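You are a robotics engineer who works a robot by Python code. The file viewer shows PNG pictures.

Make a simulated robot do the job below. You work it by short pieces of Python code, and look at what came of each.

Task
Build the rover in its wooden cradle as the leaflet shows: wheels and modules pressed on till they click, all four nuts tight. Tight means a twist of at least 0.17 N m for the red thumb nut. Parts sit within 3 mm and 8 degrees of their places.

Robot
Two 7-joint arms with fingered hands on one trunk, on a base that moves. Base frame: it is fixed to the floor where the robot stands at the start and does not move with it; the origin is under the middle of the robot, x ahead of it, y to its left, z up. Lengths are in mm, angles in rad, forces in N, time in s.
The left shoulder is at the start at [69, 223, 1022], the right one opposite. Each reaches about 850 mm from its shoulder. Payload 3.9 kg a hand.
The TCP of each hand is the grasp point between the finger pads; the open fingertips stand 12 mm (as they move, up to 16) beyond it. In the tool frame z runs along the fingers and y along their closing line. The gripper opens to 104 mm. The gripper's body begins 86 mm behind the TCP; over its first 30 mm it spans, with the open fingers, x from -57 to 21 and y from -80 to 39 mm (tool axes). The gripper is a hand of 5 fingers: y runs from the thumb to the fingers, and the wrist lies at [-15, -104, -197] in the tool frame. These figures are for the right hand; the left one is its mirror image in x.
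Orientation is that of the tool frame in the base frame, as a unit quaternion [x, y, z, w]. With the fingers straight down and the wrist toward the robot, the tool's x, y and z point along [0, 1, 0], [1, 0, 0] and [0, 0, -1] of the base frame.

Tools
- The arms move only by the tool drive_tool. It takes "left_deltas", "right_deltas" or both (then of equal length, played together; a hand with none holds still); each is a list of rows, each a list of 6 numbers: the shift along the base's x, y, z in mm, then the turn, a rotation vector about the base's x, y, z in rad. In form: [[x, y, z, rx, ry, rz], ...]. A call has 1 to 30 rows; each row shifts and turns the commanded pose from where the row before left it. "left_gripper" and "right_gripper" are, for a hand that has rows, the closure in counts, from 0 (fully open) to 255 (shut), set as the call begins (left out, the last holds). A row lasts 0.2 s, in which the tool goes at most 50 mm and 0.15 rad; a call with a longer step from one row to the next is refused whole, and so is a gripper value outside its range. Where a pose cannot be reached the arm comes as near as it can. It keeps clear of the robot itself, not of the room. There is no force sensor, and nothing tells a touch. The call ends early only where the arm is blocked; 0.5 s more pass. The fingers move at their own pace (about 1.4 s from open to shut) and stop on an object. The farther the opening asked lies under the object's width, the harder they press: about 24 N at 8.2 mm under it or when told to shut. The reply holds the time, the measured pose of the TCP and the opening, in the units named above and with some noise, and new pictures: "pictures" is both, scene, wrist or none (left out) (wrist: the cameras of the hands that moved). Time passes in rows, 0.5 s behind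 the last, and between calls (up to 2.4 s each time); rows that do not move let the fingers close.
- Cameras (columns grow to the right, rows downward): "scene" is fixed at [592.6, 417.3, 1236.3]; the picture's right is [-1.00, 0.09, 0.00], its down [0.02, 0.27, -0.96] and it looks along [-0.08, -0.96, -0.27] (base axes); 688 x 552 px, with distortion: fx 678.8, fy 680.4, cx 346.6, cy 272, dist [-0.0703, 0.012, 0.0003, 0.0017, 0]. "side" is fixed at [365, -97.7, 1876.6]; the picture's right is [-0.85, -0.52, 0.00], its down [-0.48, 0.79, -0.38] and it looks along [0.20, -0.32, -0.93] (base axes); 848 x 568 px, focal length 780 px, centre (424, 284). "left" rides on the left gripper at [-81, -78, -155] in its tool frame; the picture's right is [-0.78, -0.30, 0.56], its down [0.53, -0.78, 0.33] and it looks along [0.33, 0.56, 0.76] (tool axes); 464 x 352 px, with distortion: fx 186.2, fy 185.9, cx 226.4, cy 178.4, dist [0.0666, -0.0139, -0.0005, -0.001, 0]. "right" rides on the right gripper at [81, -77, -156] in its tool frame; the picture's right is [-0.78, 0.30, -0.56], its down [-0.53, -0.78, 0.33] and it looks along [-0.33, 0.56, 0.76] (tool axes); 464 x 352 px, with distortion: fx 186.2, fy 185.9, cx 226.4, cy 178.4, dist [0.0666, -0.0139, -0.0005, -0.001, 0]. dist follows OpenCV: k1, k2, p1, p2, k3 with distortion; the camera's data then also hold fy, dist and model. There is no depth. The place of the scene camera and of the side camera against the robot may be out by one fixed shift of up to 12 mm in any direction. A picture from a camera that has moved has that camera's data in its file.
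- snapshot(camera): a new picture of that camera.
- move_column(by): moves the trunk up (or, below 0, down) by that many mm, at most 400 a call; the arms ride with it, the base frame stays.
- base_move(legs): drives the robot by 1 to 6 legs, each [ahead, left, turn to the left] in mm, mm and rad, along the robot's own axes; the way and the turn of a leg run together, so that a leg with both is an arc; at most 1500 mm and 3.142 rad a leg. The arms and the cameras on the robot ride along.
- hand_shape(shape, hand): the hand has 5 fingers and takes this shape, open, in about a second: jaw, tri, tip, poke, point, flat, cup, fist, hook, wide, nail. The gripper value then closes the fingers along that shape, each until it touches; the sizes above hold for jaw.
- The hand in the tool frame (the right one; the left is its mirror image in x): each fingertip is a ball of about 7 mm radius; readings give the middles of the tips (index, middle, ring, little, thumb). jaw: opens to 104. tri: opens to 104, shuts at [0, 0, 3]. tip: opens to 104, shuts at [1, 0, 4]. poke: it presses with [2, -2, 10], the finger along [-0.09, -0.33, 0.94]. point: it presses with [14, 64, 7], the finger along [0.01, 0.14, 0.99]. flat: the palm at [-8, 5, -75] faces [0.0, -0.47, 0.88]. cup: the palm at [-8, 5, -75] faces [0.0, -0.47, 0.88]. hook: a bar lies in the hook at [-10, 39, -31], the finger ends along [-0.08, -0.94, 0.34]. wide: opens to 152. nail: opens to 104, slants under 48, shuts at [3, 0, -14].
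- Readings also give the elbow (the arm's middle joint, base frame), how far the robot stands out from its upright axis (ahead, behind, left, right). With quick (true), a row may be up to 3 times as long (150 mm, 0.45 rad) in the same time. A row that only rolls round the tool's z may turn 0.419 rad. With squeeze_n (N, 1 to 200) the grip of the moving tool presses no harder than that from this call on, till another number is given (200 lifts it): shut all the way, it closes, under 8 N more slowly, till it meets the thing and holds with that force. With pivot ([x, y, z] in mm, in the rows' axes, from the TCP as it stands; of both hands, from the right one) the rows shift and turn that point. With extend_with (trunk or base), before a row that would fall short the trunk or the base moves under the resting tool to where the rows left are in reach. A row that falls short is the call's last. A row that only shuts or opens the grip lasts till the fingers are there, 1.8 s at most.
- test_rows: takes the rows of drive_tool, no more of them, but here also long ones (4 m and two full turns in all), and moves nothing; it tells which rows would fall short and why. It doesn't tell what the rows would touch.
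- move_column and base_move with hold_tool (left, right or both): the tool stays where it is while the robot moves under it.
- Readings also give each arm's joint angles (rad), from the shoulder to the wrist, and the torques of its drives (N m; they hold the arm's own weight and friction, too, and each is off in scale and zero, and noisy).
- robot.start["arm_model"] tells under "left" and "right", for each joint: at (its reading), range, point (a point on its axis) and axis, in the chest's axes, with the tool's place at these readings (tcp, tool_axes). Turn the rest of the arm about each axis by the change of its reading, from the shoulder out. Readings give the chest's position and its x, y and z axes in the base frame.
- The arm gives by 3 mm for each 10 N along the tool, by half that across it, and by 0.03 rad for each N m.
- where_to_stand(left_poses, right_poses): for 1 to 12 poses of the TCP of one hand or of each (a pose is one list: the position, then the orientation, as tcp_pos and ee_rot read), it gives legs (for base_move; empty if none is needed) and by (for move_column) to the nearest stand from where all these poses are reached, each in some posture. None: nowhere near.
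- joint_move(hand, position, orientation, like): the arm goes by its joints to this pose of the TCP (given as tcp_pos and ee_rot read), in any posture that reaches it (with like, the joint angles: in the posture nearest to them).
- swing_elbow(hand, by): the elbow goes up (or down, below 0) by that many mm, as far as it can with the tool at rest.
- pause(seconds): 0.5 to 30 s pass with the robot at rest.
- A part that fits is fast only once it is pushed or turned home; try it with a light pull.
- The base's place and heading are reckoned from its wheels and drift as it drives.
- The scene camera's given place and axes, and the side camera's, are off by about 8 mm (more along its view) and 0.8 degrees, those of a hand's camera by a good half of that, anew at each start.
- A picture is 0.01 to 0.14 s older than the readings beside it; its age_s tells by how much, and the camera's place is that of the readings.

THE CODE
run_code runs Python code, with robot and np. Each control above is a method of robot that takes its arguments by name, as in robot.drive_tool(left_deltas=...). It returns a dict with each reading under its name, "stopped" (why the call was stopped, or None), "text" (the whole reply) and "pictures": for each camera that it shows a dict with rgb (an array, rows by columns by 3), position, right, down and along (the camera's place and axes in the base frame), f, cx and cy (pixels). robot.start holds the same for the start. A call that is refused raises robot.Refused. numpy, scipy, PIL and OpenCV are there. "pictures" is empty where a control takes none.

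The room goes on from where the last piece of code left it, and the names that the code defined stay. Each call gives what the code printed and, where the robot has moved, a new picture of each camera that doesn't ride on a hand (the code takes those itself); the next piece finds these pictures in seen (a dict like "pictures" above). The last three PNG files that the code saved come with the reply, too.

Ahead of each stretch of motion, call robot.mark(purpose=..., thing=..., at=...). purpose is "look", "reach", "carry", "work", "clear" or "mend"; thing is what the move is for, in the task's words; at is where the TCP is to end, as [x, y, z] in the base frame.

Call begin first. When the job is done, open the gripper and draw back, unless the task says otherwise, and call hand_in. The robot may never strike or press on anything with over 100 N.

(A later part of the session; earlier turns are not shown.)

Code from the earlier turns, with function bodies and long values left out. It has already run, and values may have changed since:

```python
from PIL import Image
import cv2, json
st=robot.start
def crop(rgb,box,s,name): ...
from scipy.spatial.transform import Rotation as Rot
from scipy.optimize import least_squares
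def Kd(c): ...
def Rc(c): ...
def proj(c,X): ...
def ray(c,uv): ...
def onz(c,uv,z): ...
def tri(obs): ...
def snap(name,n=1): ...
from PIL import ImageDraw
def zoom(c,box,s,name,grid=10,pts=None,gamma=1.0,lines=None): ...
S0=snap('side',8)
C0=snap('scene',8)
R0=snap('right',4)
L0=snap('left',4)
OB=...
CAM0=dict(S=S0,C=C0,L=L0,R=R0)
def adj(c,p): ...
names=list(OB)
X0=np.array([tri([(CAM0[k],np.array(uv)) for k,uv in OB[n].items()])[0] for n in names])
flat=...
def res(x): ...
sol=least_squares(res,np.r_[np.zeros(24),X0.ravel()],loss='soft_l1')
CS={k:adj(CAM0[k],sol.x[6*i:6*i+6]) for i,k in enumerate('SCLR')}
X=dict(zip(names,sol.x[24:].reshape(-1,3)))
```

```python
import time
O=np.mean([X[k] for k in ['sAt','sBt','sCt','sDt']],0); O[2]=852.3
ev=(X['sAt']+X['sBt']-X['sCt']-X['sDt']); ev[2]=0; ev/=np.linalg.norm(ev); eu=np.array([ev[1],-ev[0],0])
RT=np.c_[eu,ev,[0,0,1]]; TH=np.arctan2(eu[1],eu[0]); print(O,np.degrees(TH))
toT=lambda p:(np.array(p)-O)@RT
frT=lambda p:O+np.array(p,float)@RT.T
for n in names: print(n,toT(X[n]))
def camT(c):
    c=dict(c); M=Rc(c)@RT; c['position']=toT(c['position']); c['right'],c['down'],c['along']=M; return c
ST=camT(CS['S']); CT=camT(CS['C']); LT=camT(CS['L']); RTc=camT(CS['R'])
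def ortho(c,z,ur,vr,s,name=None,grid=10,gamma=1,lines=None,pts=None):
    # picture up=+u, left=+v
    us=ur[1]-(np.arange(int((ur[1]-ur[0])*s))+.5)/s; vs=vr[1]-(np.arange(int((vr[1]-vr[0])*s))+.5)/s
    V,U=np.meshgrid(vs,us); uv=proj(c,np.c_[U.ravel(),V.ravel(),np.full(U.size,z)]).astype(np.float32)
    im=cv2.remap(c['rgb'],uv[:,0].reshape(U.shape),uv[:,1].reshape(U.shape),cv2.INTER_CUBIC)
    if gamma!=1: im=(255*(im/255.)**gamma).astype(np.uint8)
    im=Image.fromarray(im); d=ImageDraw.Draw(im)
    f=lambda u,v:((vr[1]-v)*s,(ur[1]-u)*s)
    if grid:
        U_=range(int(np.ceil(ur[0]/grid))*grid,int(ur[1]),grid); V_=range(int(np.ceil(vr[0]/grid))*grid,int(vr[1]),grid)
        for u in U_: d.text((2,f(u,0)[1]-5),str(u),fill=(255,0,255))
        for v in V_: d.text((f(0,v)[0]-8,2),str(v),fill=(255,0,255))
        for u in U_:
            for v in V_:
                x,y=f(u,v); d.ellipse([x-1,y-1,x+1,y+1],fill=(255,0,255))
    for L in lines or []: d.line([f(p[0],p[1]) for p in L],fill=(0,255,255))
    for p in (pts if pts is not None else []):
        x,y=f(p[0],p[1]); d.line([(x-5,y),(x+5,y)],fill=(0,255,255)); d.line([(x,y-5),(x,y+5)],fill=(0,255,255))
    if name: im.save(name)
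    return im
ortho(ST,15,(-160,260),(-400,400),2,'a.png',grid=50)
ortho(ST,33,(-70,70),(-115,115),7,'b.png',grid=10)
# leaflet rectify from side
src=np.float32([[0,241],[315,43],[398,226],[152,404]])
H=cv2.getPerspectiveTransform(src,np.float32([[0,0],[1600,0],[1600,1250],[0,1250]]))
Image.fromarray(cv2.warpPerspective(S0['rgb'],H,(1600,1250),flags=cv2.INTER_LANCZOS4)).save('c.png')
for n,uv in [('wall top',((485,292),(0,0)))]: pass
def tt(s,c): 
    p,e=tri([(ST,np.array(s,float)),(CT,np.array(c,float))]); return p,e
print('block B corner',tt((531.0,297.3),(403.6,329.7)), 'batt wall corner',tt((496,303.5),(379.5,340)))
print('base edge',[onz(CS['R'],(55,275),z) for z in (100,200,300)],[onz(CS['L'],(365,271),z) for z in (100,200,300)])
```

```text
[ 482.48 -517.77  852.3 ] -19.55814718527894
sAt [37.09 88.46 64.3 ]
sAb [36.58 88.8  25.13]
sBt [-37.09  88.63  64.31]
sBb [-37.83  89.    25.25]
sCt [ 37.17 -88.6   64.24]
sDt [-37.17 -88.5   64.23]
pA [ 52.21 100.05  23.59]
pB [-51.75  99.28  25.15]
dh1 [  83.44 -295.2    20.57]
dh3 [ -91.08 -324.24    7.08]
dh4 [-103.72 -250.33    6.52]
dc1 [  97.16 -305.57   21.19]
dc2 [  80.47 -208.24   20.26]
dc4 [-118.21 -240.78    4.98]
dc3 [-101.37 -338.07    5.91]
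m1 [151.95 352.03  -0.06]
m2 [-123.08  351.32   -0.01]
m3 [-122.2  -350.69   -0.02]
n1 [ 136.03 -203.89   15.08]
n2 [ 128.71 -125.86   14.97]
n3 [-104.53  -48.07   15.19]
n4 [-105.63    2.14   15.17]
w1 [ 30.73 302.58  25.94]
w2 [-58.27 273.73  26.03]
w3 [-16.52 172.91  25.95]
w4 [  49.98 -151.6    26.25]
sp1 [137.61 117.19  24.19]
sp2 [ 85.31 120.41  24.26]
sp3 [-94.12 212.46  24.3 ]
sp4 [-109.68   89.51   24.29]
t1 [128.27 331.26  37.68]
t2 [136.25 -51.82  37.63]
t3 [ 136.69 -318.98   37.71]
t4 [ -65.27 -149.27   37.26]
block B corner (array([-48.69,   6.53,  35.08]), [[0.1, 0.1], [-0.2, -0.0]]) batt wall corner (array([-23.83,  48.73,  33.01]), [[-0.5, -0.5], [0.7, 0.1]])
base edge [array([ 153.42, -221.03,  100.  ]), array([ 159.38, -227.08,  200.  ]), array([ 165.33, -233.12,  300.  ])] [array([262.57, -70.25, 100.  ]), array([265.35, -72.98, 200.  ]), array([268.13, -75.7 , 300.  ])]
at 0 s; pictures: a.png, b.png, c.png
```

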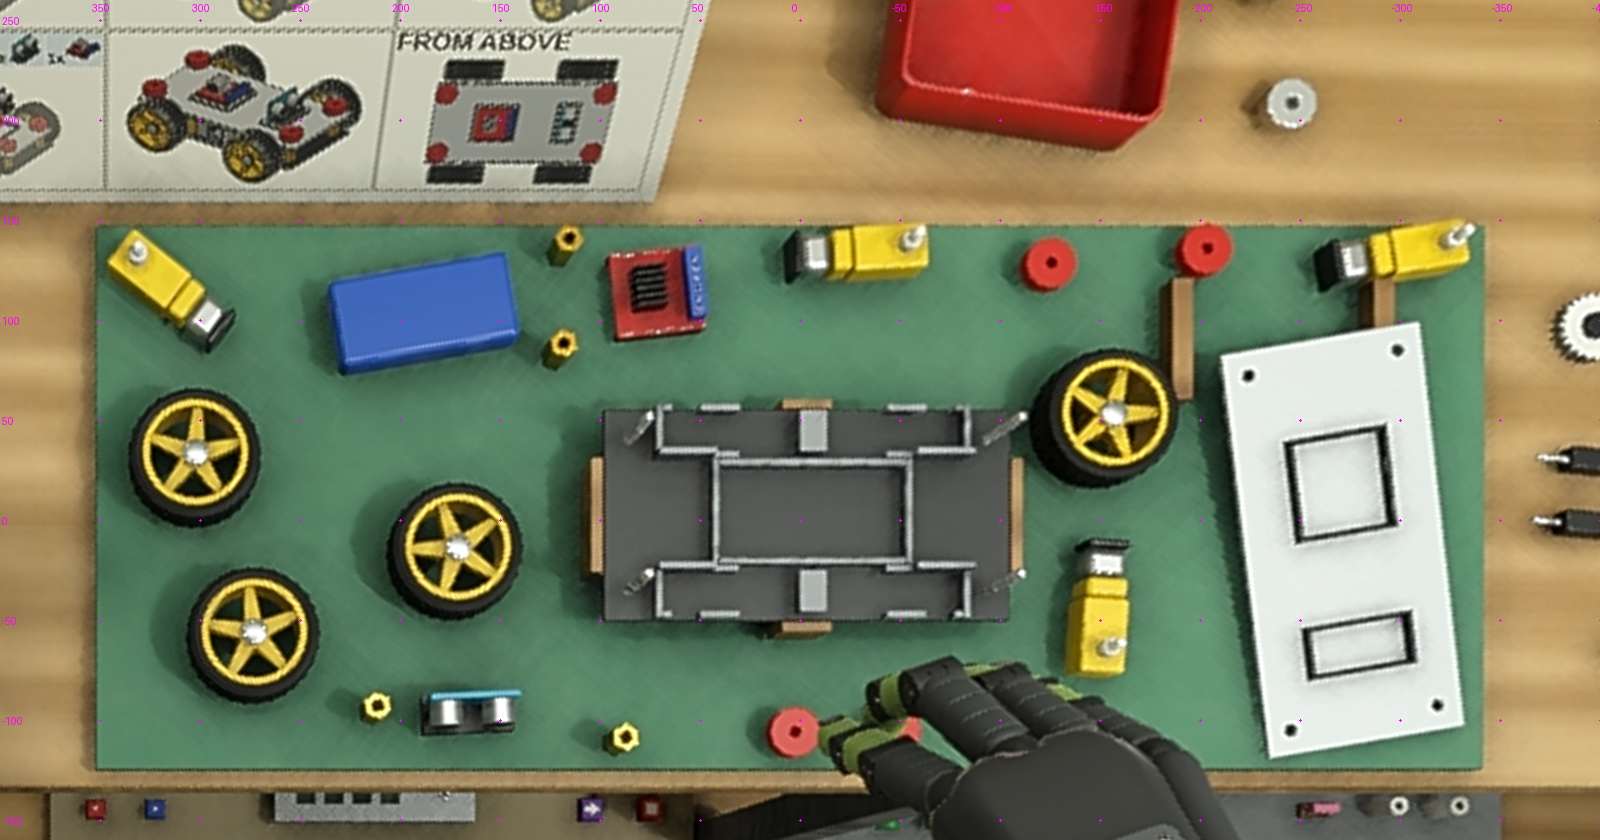

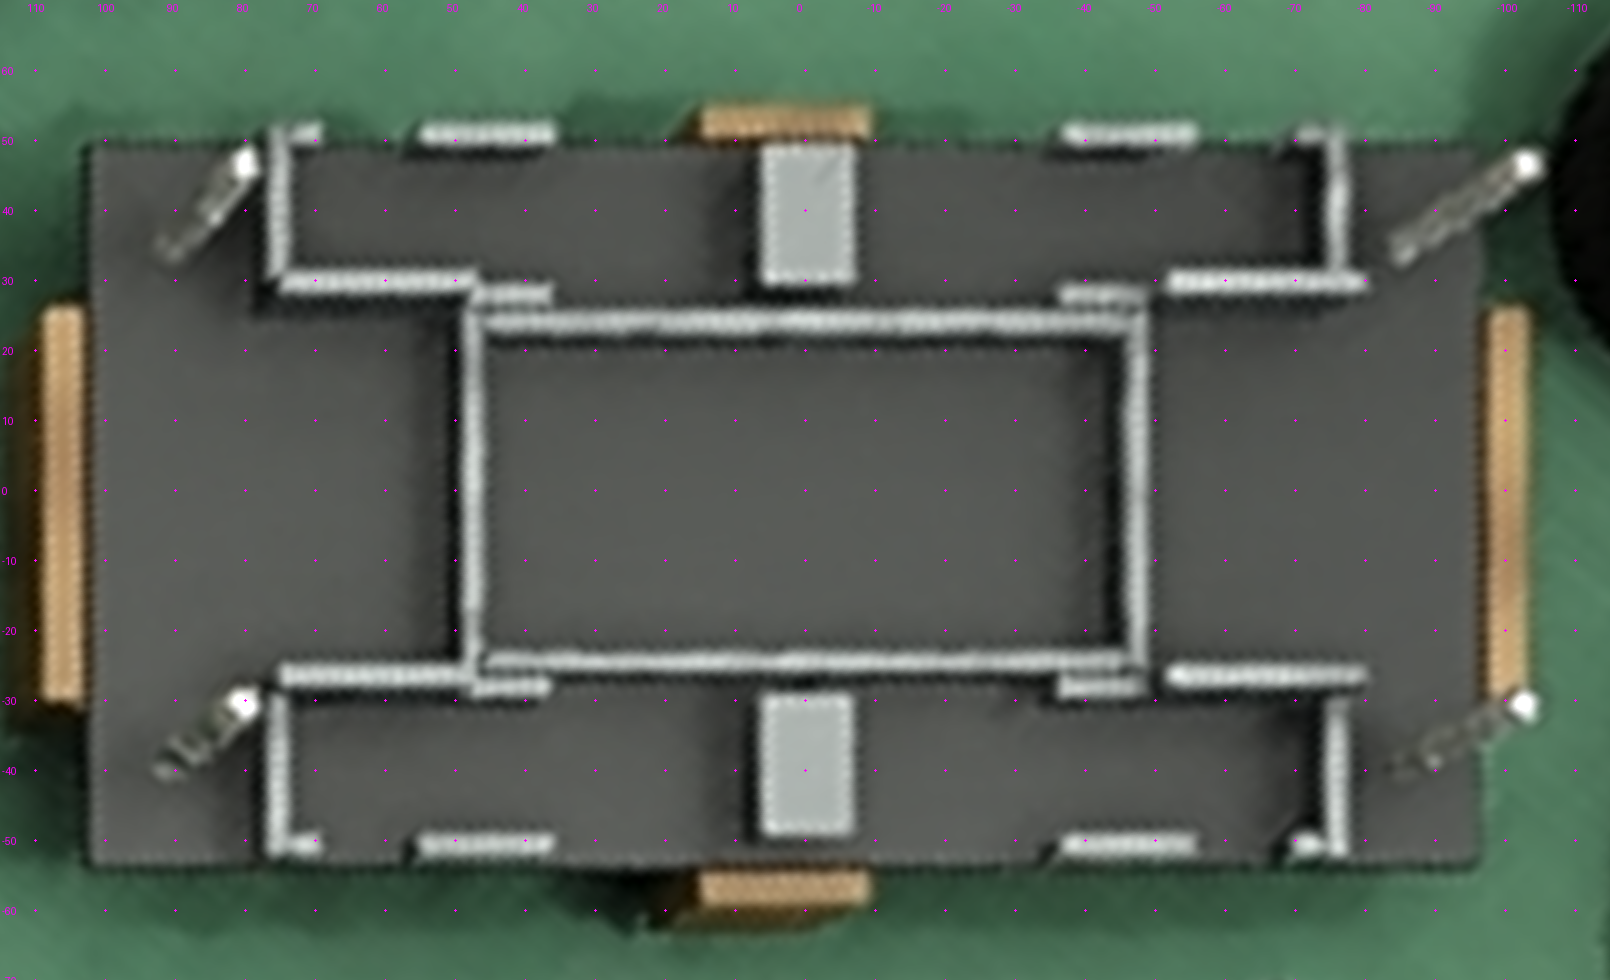

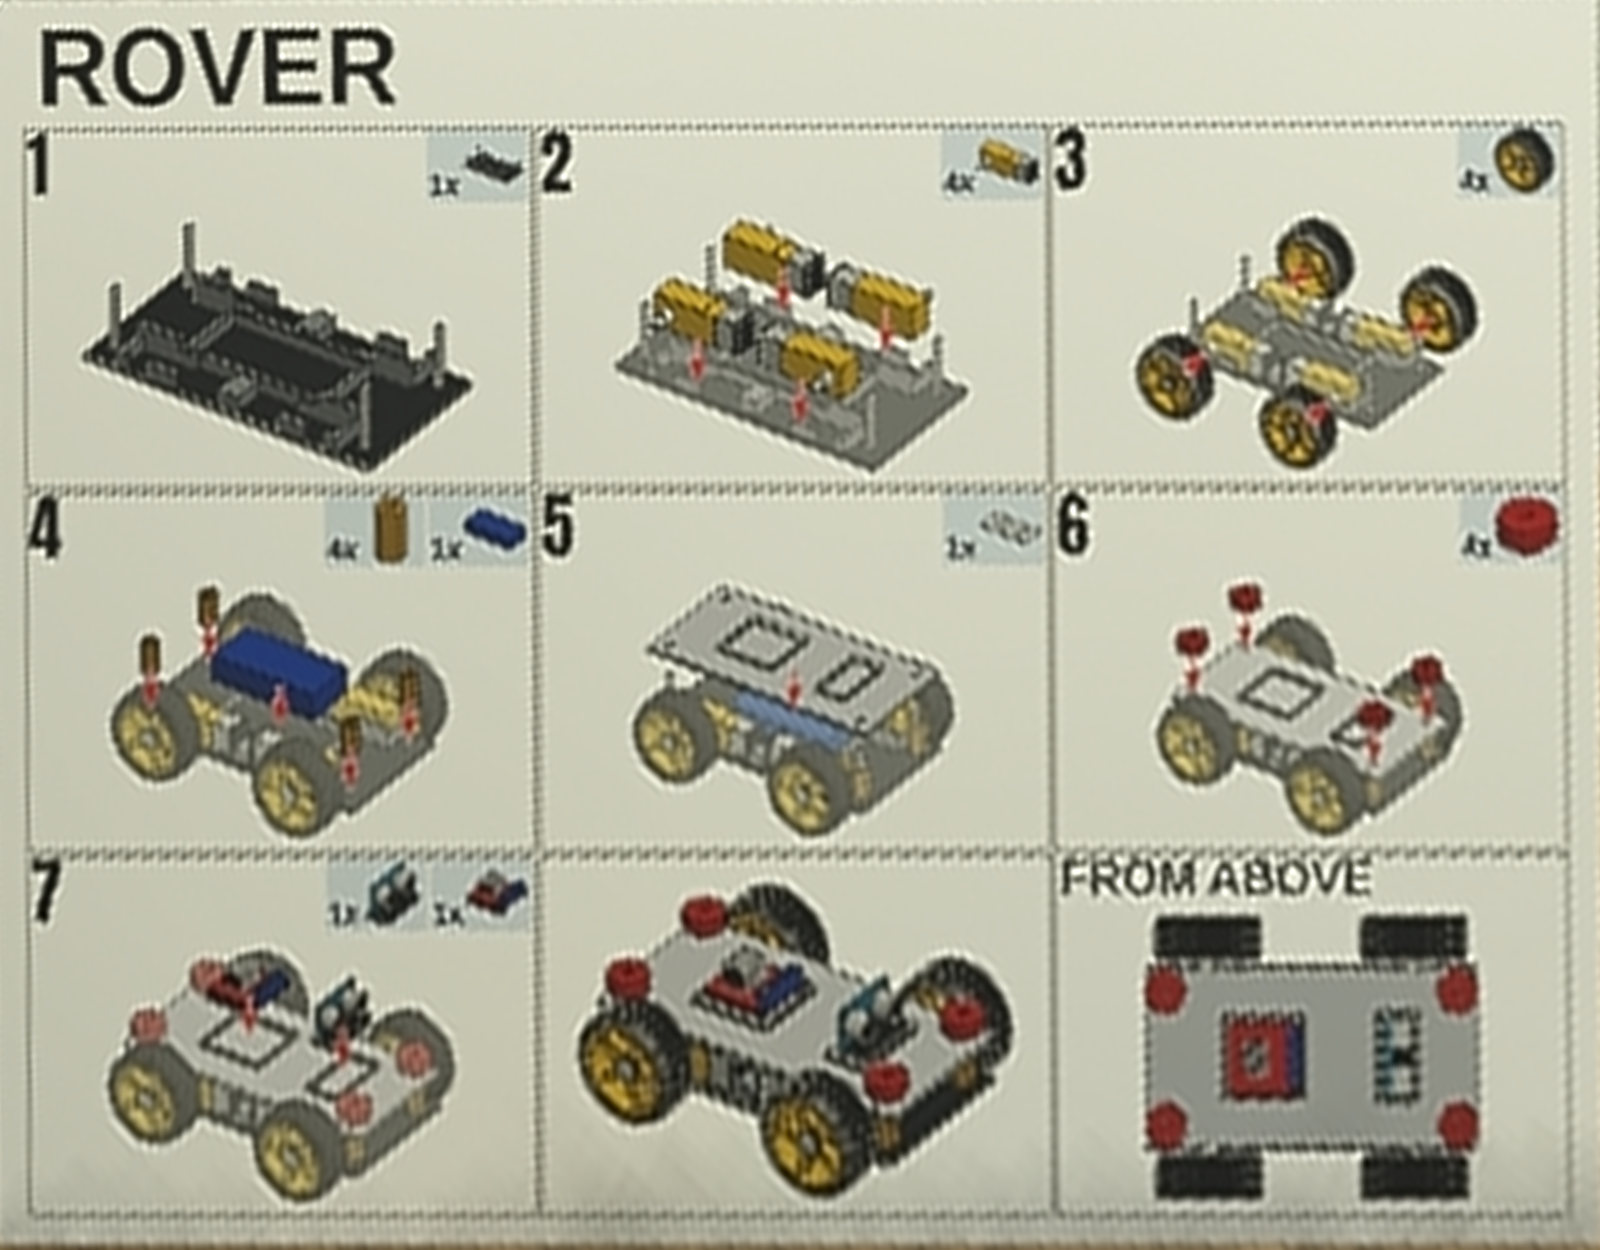

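```python
AM=st['arm_model']
def rodr(a,t):
    K=np.array([[0,-a[2],a[1]],[a[2],0,-a[0]],[-a[1],a[0],0]]); return np.eye(3)+np.sin(t)*K+(1-np.cos(t))*K@K
ARM={}
for h in ('left','right'):
    m=AM[h]; ax=np.array(m['axis']); ax/=np.linalg.norm(ax,axis=1)[:,None]
    u,s,vt=np.linalg.svd(np.array(m['tool_axes']).T)
    ARM[h]=dict(at=np.array(m['at']),rng=np.array(m['range']),pt=np.array(m['point']),ax=ax,tcp=np.array(m['tcp']),R=u@vt)
def fk(h,q):
    A=ARM[h]; R=np.eye(3); t=np.zeros(3); ps=[];axs=[]
    for i in range(7):
        p=R@A['pt'][i]+t; a=R@A['ax'][i]; ps.append(p); axs.append(a)
        Ri=rodr(a,q[i]-A['at'][i]); R=Ri@R; t=Ri@(t-p)+p
    return R@A['tcp']+t,R@A['R'],np.array(ps),np.array(axs)
def ik(h,p,R,q0,it=60,centre=.0):
    q=np.array(q0,float); lo,hi=ARM[h]['rng'].T; mid=(lo+hi)/2
    for k in range(it):
        pp,RR,ps,axs=fk(h,q); e=np.r_[p-pp,200*Rot.from_matrix(R@RR.T).as_rotvec()]
        J=np.vstack([np.cross(axs,pp-ps).T,200*axs.T])
        Ji=J.T@np.linalg.inv(J@J.T+100*np.eye(6)); dq=Ji@e
        if centre and k<it-8:
            g=-((q-mid)/((hi-lo)/2))**5; N=np.linalg.svd(J)[2][-1]; dq+=centre*N*(N@g)
        elif np.linalg.norm(e)<.3: break
        n=np.abs(dq).max(); 
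        if n>.4: dq*=.4/n
        q=np.clip(q+dq,lo,hi)
    pp,RR,ps,axs=fk(h,q); e=np.r_[p-pp,200*Rot.from_matrix(R@RR.T).as_rotvec()]
    return q,np.linalg.norm(e),ps
def ori(h,psi,beta=0,gam=0):
    # psi: heading of thumb->fingers (deg from +u); beta>0: camera side down; gam>0: tool z pitched toward +y (fingers point ahead)
    s=1 if h=='right' else -1
    R0=np.array([[0,1,0],[1,0,0],[0,0,-1.]]).T
    return Rot.from_euler('z',psi,degrees=True).as_matrix()@R0@Rot.from_euler('y',-s*beta,degrees=True).as_matrix()@Rot.from_euler('x',-gam,degrees=True).as_matrix()
print(ori('right',0,45)@[81,-77,-156],ori('left',0,45)@[-81,-77,-156],ori('right',0,0,30)[:,2])
chR=np.array(st['chest axes']).T; chP=np.array(st['chest position'])
rng=np.random.default_rng(0)
def best(h,pT,R,ub,vb,dz=0,n=8):
    pb=np.array(pT,float)+[-ub,-vb,852.3-dz]; pc=chR.T@(pb-chP); Rc_=chR.T@R
    lo,hi=ARM[h]['rng'].T; out=[]
    for i in range(n):
        q,e,ps=ik(h,pc,Rc_,ARM[h]['at'] if i==0 else lo+(hi-lo)*rng.uniform(.15,.85,7),it=45,centre=.4)
        if e<1.5: out.append((np.minimum(q-lo,hi-q).min(),q,chR@ps[3]+chP+[0,0,dz]))
    out.sort(key=lambda x:-x[0]); return out
POSES=[('M1 pick','left',(115,315,12),(-131,45)),('M1 pick b','left',(115,315,12),(49,-30)),('M2 pick','right',(136,-30,12),(90,35)),('M2 pick hs','right',(136,-30,12),(-90,-30)),('M2 pick hsL','left',(136,-30,12),(90,-30)),
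('M3 pick','right',(135,-297,12),(97,45)),('M3 pick hs','right',(135,-297,12),(-83,-30)),('M4 pick','right',(-45,-149,12),(0,45)),('M4 pick b','right',(-45,-149,12),(0,-30)),
('farR','right',(90,-62,36),(90,-35)),('farR45','right',(90,-62,36),(90,-45)),('farL','left',(90,62,36),(-90,-35)),('nearR hs','right',(-90,-62,36),(-90,-50)),('nearR','right',(-90,-62,36),(90,60)),('nearL hs','left',(-90,62,36),(90,-50)),
('nut0','right',(-37,-88,60),(-20,0)),('nut1','right',(-37,-88,60),(140,0)),('nut2','right',(37,-88,60),(140,0)),('nut3','right',(37,-88,60),(-40,0)),('deck','right',(0,-273,12),(-80,0)),('deck b','right',(0,-273,12),(100,0)),('deck2','right',(0,0,50),(0,0))]
t=time.time()
for nm,h,p,o in POSES:
    s=nm+': '
    for ub,dz in ((-460,0),(-460,120),(-520,0)):
        b=best(h,p,ori(h,*o),ub,0,dz,n=6)
        s+=' | '+('%.2f el%s'%(b[0][0],b[0][2].round().astype(int)) if b else 'none')
    print(s)
print(time.time()-t)
```

```text
[-77.   167.58  53.03] [ -77.   -167.58   53.03] [ 0.5   0.   -0.87]
M1 pick:  | 0.57 el[ 244  501 1005] | 0.39 el[245 457 990] | 0.45 el[ 304  453 1013]
M1 pick b:  | 0.47 el[ 207  522 1013] | 0.54 el[172 429 906] | 0.57 el[ 247  500 1020]
M2 pick:  | 0.76 el[ 341 -353  892] | 0.75 el[ 288 -321  916] | 0.90 el[ 363 -361  974]
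M2 pick hs:  | 0.28 el[ 377 -189 1131] | 0.32 el[ 395 -183 1160] | 0.29 el[ 385 -174 1097]
M2 pick hsL:  | 0.18 el[ 372  134 1111] | 0.16 el[ 384  129 1139] | 0.11 el[ 374  113 1072]
M3 pick:  | 0.85 el[ 201 -513  944] | 0.93 el[ 187 -495 1002] | 1.06 el[ 249 -493  975]
M3 pick hs:  | 0.20 el[ 292 -162  787] | 0.46 el[ 315 -441 1140] | 0.45 el[ 324 -421 1080]
M4 pick:  | 0.26 el[ 343 -257 1200] | 0.25 el[ 386 -221 1228] | 0.30 el[ 351 -271 1184]
M4 pick b:  | 0.03 el[ 177 -512 1131] | 0.12 el[ 236 -499 1199] | 0.24 el[ 212 -492 1142]
farR:  | none | 0.24 el[ 386 -255 1061] | none
farR45:  | none | none | none
farL:  | 0.28 el[ 393  276 1042] | 0.35 el[ 392  261 1092] | none
nearR hs:  | 0.20 el[ 313 -138 1224] | 0.09 el[ 367 -105 1216] | none
nearR:  | none | none | none
nearL hs:  | 0.20 el[ 319  141 1218] | 0.08 el[ -1 106 843] | 0.26 el[ 328  167 1215]
nut0:  | 0.26 el[ 322 -361 1179] | 0.22 el[ 363 -343 1226] | none
nut1:  | 0.34 el[ 353 -388 1030] | 0.61 el[ 348 -397 1133] | 0.39 el[ 360 -359 1090]
nut2:  | 0.23 el[ 372 -347 1042] | 0.36 el[ 367 -352 1095] | 0.22 el[ 383 -292 1088]
nut3:  | none | 0.32 el[ 378 -321 1198] | 0.39 el[ 353 -308 1164]
deck:  | 0.18 el[ 292 -432 1141] | 0.27 el[ 321 -430 1182] | 0.21 el[ 314 -410 1134]
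deck b:  | 0.49 el[ 229 -509 1001] | 0.72 el[ 223 -508 1093] | 0.52 el[ 271 -481 1036]
deck2:  | 0.46 el[ 363 -316 1134] | 0.44 el[ 383 -301 1197] | none
11.591414213180542
at 0 s; pictures: none, as the robot has not moved
```

```python
def rodrB(a,t):
    K=np.zeros((len(a),3,3)); K[:,0,1]=-a[:,2];K[:,0,2]=a[:,1];K[:,1,0]=a[:,2];K[:,1,2]=-a[:,0];K[:,2,0]=-a[:,1];K[:,2,1]=a[:,0]
    return np.eye(3)+np.sin(t)[:,None,None]*K+(1-np.cos(t))[:,None,None]*(K@K)
def fkB(h,Q):
    A=ARM[h]; n=len(Q); R=np.tile(np.eye(3),(n,1,1)); t=np.zeros((n,3)); ps=[];axs=[]
    for i in range(7):
        p=R@A['pt'][i]+t; a=R@A['ax'][i]; ps.append(p); axs.append(a)
        Ri=rodrB(a,Q[:,i]-A['at'][i]); R=Ri@R; t=(Ri@(t-p)[:,:,None])[:,:,0]+p
    return R@A['tcp']+t,R@A['R'],np.stack(ps,1),np.stack(axs,1)
def ikB(h,p,R,Q,it=40):
    lo,hi=ARM[h]['rng'].T; Q=Q.copy()
    for k in range(it+1):
        pp,RR,ps,axs=fkB(h,Q); e=np.c_[p-pp,200*Rot.from_matrix(R@RR.transpose(0,2,1)).as_rotvec()]
        if k==it: break
        J=np.concatenate([np.cross(axs,pp[:,None]-ps),200*axs],2).transpose(0,2,1)
        dq=(J.transpose(0,2,1)@np.linalg.solve(J@J.transpose(0,2,1)+100*np.eye(6),e[:,:,None]))[:,:,0]
        dq*=np.minimum(1,.5/(np.abs(dq).max(1)+1e-9))[:,None]; Q=np.clip(Q+dq,lo,hi)
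    return Q,np.linalg.norm(e,axis=1),ps
def sols(h,pT,R,ub,vb,cP,cR,n=150):
    pb=np.array(pT,float)+[-ub,-vb,852.3]; lo,hi=ARM[h]['rng'].T
    Q,e,ps=ikB(h,cR.T@(pb-cP),cR.T@R,lo+(hi-lo)*rng.uniform(.05,.95,(n,7)),30)
    el=ps[:,3]@cR.T+cP; s=1 if h=='left' else -1
    ok=(e<1.5)&(s*el[:,1]>150)&((el[:,2]>960)|(el[:,0]+ub<-200))
    m=np.minimum(Q-lo,hi-Q).min(1); i=np.argsort(-m[ok])
    return m[ok][i],Q[ok][i],el[ok][i]
def chest(dz,tilt,dx=0): return chP+[dx,0,dz],Rot.from_euler('y',tilt).as_matrix()
for nm,h,p,o in POSES:
    s='%-12s'%nm
    for ub,dz,tl in ((-440,0,.208),(-440,120,.208),(-440,220,.208),(-490,120,.208)):
        m,Q,el=sols(h,p,ori(h,*o),ub,0,*chest(dz,tl),n=100)
        s+=' | '+('%.2f %s'%(m[0],(Q[0,4:]).round(1)) if len(m) else 'none').ljust(22)
    print(s)
def poseB(h,p,o): return list(map(float,np.r_[frT(p),Rot.from_matrix(RT@ori(h,*o)).as_quat()]))
r=robot.where_to_stand(left_poses=[poseB(h,p,o) for nm,h,p,o in POSES if nm in('M1 pick','farL','nearL hs')],right_poses=[poseB(h,p,o) for nm,h,p,o in POSES if nm in('M3 pick','M4 pick','farR','nearR hs','nut0','nut1','nut2','nut3','deck2')])
print(r['text'])
```

```text
M1 pick      | 0.67 [-0.5  1.3  0.6]  | 0.72 [-0.7  1.3  0.5]  | 0.80 [-0.5  1.2  0.2]  | 0.67 [-0.4  1.3  0.3] 
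M1 pick b    | 0.39 [-2.2  1.  -0.8]  | 0.46 [ 0.  -1.5  0.9]  | 0.63 [ 0.  -1.2  1. ]  | 0.65 [ 0.4 -1.3  1.5] 
M2 pick      | 0.68 [ 1.4 -0.6 -0.4]  | 0.73 [ 0.9 -1.  -0.8]  | 0.89 [ 0.9 -0.8 -0.9]  | 0.95 [ 1.2 -0.6 -0.7] 
M2 pick hs   | 0.26 [-1.7  1.7 -0. ]  | 0.30 [-1.9  1.7  0.1]  | 0.30 [-2.2  1.7  0.1]  | 0.31 [-1.9  1.6 -0.1] 
M2 pick hsL  | 0.06 [-1.9  1.9 -0.1]  | 0.08 [-2.2  1.9 -0.1]  | none                   | none                  
M3 pick      | 0.77 [-1.5  1.2  1.6]  | 0.85 [-1.5  1.   1.3]  | 1.03 [-1.5  0.9  1.1]  | 1.06 [-1.4  0.9  1.2] 
M3 pick hs   | 0.29 [-2.2  1.7 -0.4]  | 0.30 [ 2.6  1.7 -1.7]  | 0.38 [-0.6 -1.4  1.6]  | 0.50 [-2.3  1.4 -0.3] 
M4 pick      | 0.21 [ 1.6 -1.3  1.7]  | 0.16 [-2.   1.8 -1.3]  | 0.33 [-1.1 -1.6  0.1]  | 0.28 [-2.1  1.7 -1.4] 
M4 pick b    | none                   | 0.06 [ 0.2 -0.7  2.2]  | 0.27 [ 0.5 -1.4  0. ]  | 0.22 [ 0.1 -0.5  2.5] 
farR         | 0.42 [-0.3  1.6  2.2]  | 0.51 [-0.5  1.5  2.1]  | 0.44 [-0.7  1.5  2. ]  | none                  
farR45       | 0.22 [-0.2  1.8  2.3]  | 0.24 [-0.2  1.8  2.1]  | none                   | none                  
farL         | 0.44 [-0.3  1.6  2.2]  | 0.50 [-0.4  1.5  2.1]  | 0.45 [-0.7  1.5  2. ]  | none                  
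nearR hs     | 0.00 [ 1.7 -2.  -2. ]  | 0.02 [-1.4 -2.   2.1]  | 0.24 [-1.3 -1.8  2.4]  | 0.01 [-1.8  2.   1. ] 
nearR        | none                   | none                   | 0.14 [-2.5  0.9  0.9]  | none                  
nearL hs     | 0.00 [-1.4  2.   1.1]  | 0.01 [-1.4 -2.   2.1]  | 0.28 [ 1.8  1.7 -0.7]  | 0.02 [-1.8  2.   1. ] 
nut0         | 0.20 [-1.7  1.5 -1. ]  | 0.16 [-2.1  1.6 -0.8]  | 0.26 [-2.4  1.6 -0.7]  | 0.31 [-2.   1.3 -0.9] 
nut1         | 0.54 [-0.7  1.5  1.8]  | 0.68 [-0.9  1.3  1.7]  | 0.76 [ 2.1 -1.2 -1.6]  | 0.65 [-0.8  1.4  1.5] 
nut2         | 0.49 [-0.5  1.5  1.5]  | 0.64 [-0.7  1.4  1.4]  | 0.70 [-0.9  1.3  1.4]  | 0.52 [-0.6  1.4  1.3] 
nut3         | 0.46 [-1.5  1.5 -0.9]  | 0.46 [-1.9  1.5 -0.7]  | 0.39 [ 1.1 -1.5  2.5]  | 0.41 [-1.8  1.4 -0.9] 
deck         | 0.18 [ 1.5 -1.8  2.6]  | 0.30 [-1.9  1.7 -0.4]  | 0.36 [-2.1  1.6 -0.3]  | 0.32 [-1.9  1.7 -0.5] 
deck b       | 0.65 [-0.9  1.4  1.9]  | 0.76 [ 2.1 -1.2 -1.3]  | 0.91 [-1.1  1.1  1.6]  | 0.68 [-1.1  1.3  1.8] 
deck2        | 0.40 [-1.7  1.3 -1.3]  | 0.38 [ 0.9 -1.5  1.9]  | 0.48 [ 0.7 -1.4  2.1]  | 0.53 [ 1.  -1.3  1.9] 
legs: None
by: None
at 0 s; pictures: scene, side
```

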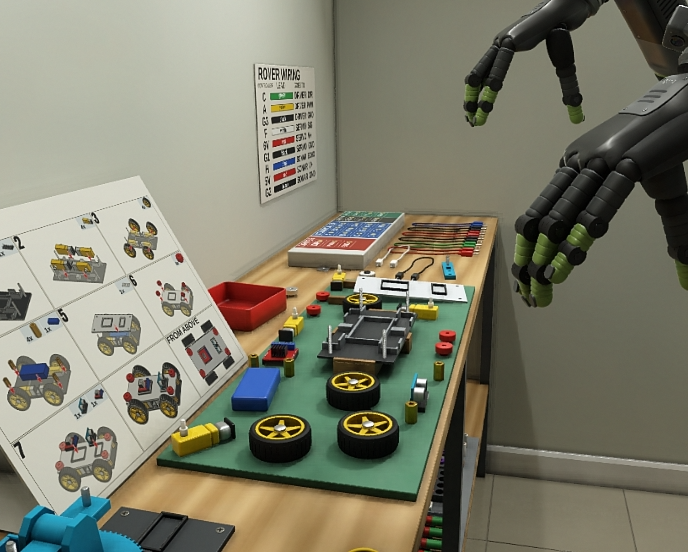

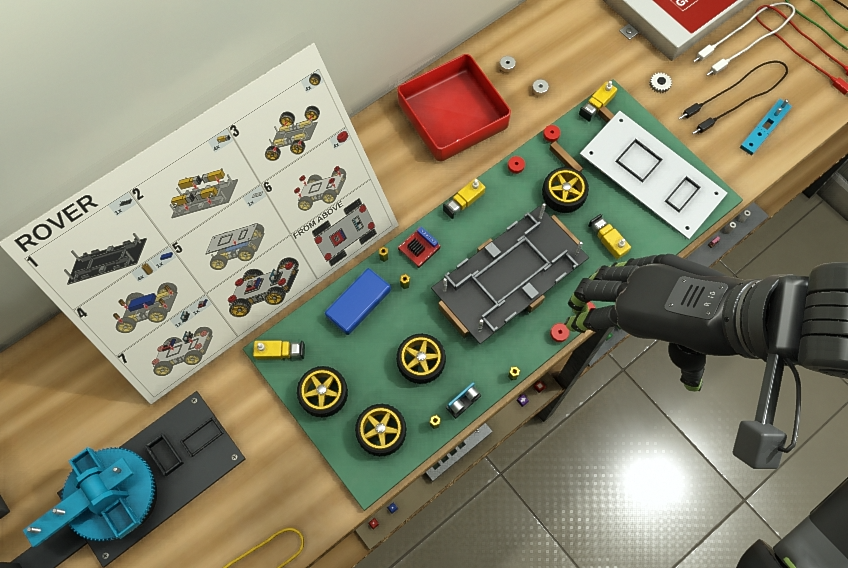

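```python
Ru=lambda d:Rot.from_euler('x',d,degrees=True).as_matrix()
t=time.time()
for ub,dz in ((-440,130),(-440,220),(-480,130)):
  print('ub',ub,'dz',dz)
  for nm,p,psi,sg in (('nearR',(-90,-62,36),90,1),('nearR hs',(-90,-62,36),-90,-1),('nearL by R',(-90,62,36),90,1),('farR',(90,-62,36),90,-1),('farL by R',(90,62,36),90,-1)):
    s='%-11s'%nm
    for b in (30,45,60):
        s+=' | b%d:'%b
        for rho in (-25,0,25):
            m,Q,el=sols('right',p,Ru(rho)@ori('right',psi,sg*b),ub,0,*chest(dz,.208),n=60)
            s+=' %.2f'%m[0] if len(m) else ' ----'
    print(s)
print(time.time()-t)
for nm,h,p,o in POSES:
    r=robot.where_to_stand(**{h+'_poses':[poseB(h,p,o)]}); print(nm,r['legs'],r['by'])
```

```text
ub -440 dz 130
nearR       | b30: 0.05 ---- 0.03 | b45: ---- ---- ---- | b60: ---- ---- 0.01
nearR hs    | b30: ---- 0.03 0.09 | b45: ---- ---- 0.09 | b60: 0.27 0.00 0.16
nearL by R  | b30: 0.36 0.15 0.12 | b45: 0.25 0.09 0.09 | b60: 0.19 0.10 0.15
farR        | b30: 0.50 0.59 0.55 | b45: 0.16 0.21 ---- | b60: ---- ---- ----
farL by R   | b30: ---- 0.42 0.53 | b45: ---- ---- ---- | b60: ---- ---- ----
ub -440 dz 220
nearR       | b30: 0.17 0.12 0.25 | b45: 0.10 0.09 0.24 | b60: 0.10 0.14 0.30
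nearR hs    | b30: ---- 0.23 0.23 | b45: 0.10 0.24 0.26 | b60: 0.29 0.25 0.23
nearL by R  | b30: 0.42 0.30 0.33 | b45: 0.39 0.27 0.33 | b60: 0.36 0.32 0.41
farR        | b30: 0.48 0.63 0.40 | b45: ---- ---- ---- | b60: ---- ---- ----
farL by R   | b30: ---- 0.26 ---- | b45: ---- ---- ---- | b60: ---- ---- ----
ub -480 dz 130
nearR       | b30: 0.16 0.08 0.15 | b45: 0.04 ---- 0.08 | b60: ---- ---- 0.09
nearR hs    | b30: ---- 0.26 0.19 | b45: ---- 0.03 0.17 | b60: 0.18 0.18 0.22
nearL by R  | b30: 0.45 0.26 0.23 | b45: 0.33 0.18 0.18 | b60: 0.26 0.17 0.22
farR        | b30: 0.19 0.40 0.09 | b45: ---- ---- ---- | b60: ---- ---- ----
farL by R   | b30: ---- ---- ---- | b45: ---- ---- ---- | b60: ---- ---- ----
5.402509927749634
M1 pick [[225.0, -75.0, 0.0]] 0.0
M1 pick b [[150.0, -75.0, 0.0]] 0.0
M2 pick [[75.0, -75.0, 0.0]] 0.0
M2 pick hs [] -100.0
M2 pick hsL [[0.0, -525.0, 0.0]] -100.0
M3 pick [[150.0, -225.0, 0.0]] 0.0
M3 pick hs [[75.0, -75.0, 0.0]] 0.0
M4 pick [] 0.0
M4 pick b [[0.0, -75.0, 0.0]] 0.0
farR [[225.0, -150.0, 0.0]] 0.0
farR45 [[225.0, -225.0, 0.0]] 0.0
farL [[225.0, -225.0, 0.0], [0.0, 0.0, -0.524]] 0.0
nearR hs [] 0.0
nearR [] 0.0
nearL hs [[-75.0, -300.0, 0.0]] 0.0
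nut0 [] 0.0
nut1 [[150.0, -75.0, 0.0]] 0.0
nut2 [[150.0, -150.0, 0.0]] 0.0
nut3 [] 0.0
deck [[0.0, -75.0, 0.0]] 0.0
deck b [[75.0, -225.0, 0.0]] 0.0
deck2 [] 0.0
at 0 s; pictures: scene, side
```

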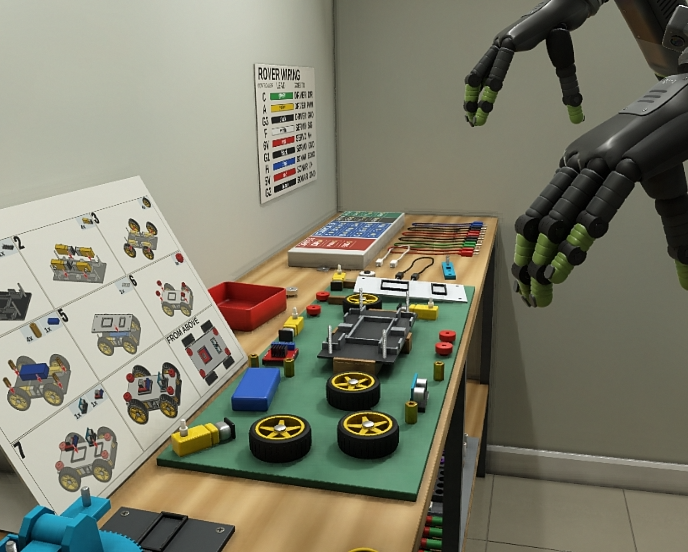

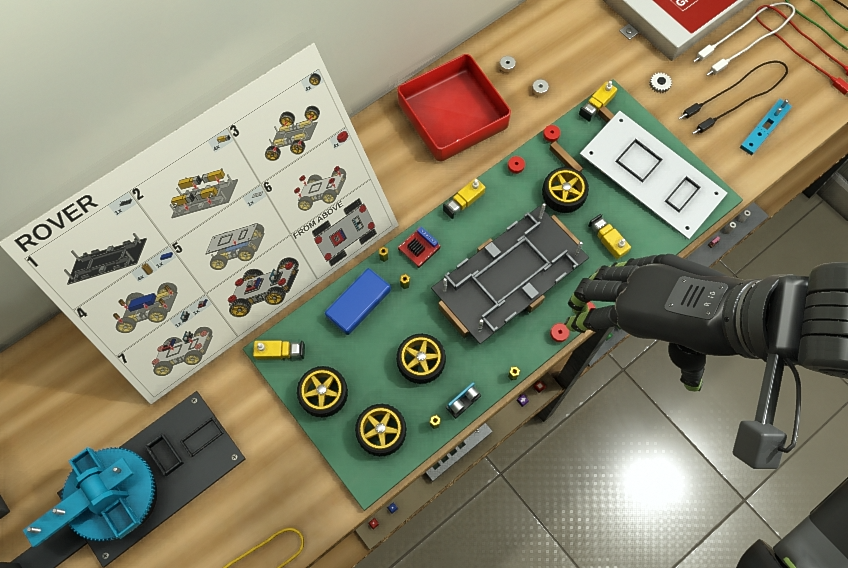

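```python
robot.mark(purpose='reach',thing='motors',at=[308.5,-375.9,1342.0])
r=robot.move_column(by=150); print(r['text'])
r=robot.hand_shape(shape='tip',hand='right'); 
r=robot.hand_shape(shape='tip',hand='left'); print(r['text']); LAST=r
S1=snap('side',4); C1=snap('scene',4); L1=snap('left',4); R1=snap('right',4)
zoom(C1,(420,0,688,300),5,'a.png',grid=0,gamma=.6); zoom(S1,(540,200,848,568),4,'b.png',grid=0,gamma=.6); zoom(L1,(0,60,340,352),4,'c.png',grid=0,gamma=.6)
```

```text
time_s: 2.5
left_tcp_pos: [368.4, -19.9, 1245.7]
left_ee_rot: [0.706, 0.708, 0.0, -0.002]
left_width: 103.6
left_shape: jaw
left_fingertips: [[-5.9, 58.0, 3.3], [11.2, 58.9, 3.7], [27.9, 60.3, -0.4], [43.2, 56.6, -19.3], [-0.2, -59.0, 1.9]]
left_joint angles: [2.126, 0.239, -1.239, 1.798, -1.62, 1.895, -1.611]
left_joint torques: [12.19, 0.06, 7.12, -3.29, -0.75, 0.11, -0.19]
left_elbow: [297.5, 282.0, 1347.9]
right_tcp_pos: [308.0, -376.9, 1342.1]
right_ee_rot: [0.707, 0.707, 0.0, -0.002]
right_width: 103.7
right_shape: jaw
right_fingertips: [[5.4, 58.5, 2.9], [-11.6, 59.2, 3.8], [-27.8, 59.0, 0.3], [-42.8, 57.0, -18.7], [-0.3, -59.5, 2.2]]
right_joint angles: [0.354, 2.159, 0.456, 1.747, 2.129, -1.541, 0.398]
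right_joint torques: [2.38, 10.41, 4.59, -4.46, -0.28, 0.5, -0.07]
right_elbow: [-22.7, -491.8, 1368.2]
trunk travel left (down, up): [-300.0, 91.0]
robot x, y, heading: [0.5, -0.1, 0.0]
stands out: [445.0, 369.0, 343.0, 571.0]
chest position: [-19.5, -3.4, 1184.6]
chest axes: [[0.9995, 0.0001, -0.0329], [0.0, 1.0, 0.0018], [0.0329, -0.0018, 0.9995]]
time_s: 4.3
left_tcp_pos: [367.4, -20.8, 1247.1]
left_ee_rot: [0.706, 0.708, 0.001, -0.002]
left_width: 103.7
left_shape: tip
left_fingertips: [[0.4, 57.5, 3.1], [8.3, -3.6, -42.9], [24.8, -7.3, -49.6], [37.8, -7.9, -55.9], [-0.2, -59.0, 1.9]]
left_joint angles: [2.128, 0.239, -1.237, 1.798, -1.62, 1.895, -1.611]
left_joint torques: [11.95, 0.03, 6.71, -3.19, -0.8, 0.0, -0.2]
left_elbow: [297.5, 282.0, 1347.9]
right_tcp_pos: [308.3, -375.8, 1341.6]
right_ee_rot: [0.707, 0.707, 0.001, -0.002]
right_width: 97.7
right_shape: tip
right_fingertips: [[-0.6, 58.2, 1.9], [-8.5, -3.7, -47.3], [-25.2, -7.4, -55.2], [-35.7, -8.7, -60.5], [0.0, -58.9, 2.4]]
right_joint angles: [0.356, 2.157, 0.456, 1.747, 2.129, -1.543, 0.398]
right_joint torques: [1.74, 10.21, 4.25, -4.21, -0.33, 0.5, -0.05]
right_elbow: [-23.6, -491.6, 1367.4]
trunk travel left (down, up): [-300.0, 91.0]
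robot x, y, heading: [0.5, -0.1, 0.0]
stands out: [435.0, 369.0, 343.0, 571.0]
chest position: [-21.1, -2.1, 1184.7]
chest axes: [[0.9995, 0.0001, -0.0325], [0.0, 1.0, 0.0017], [0.0325, -0.0017, 0.9995]]
at 7 s; pictures: scene, side, a.png, b.png, c.png
```

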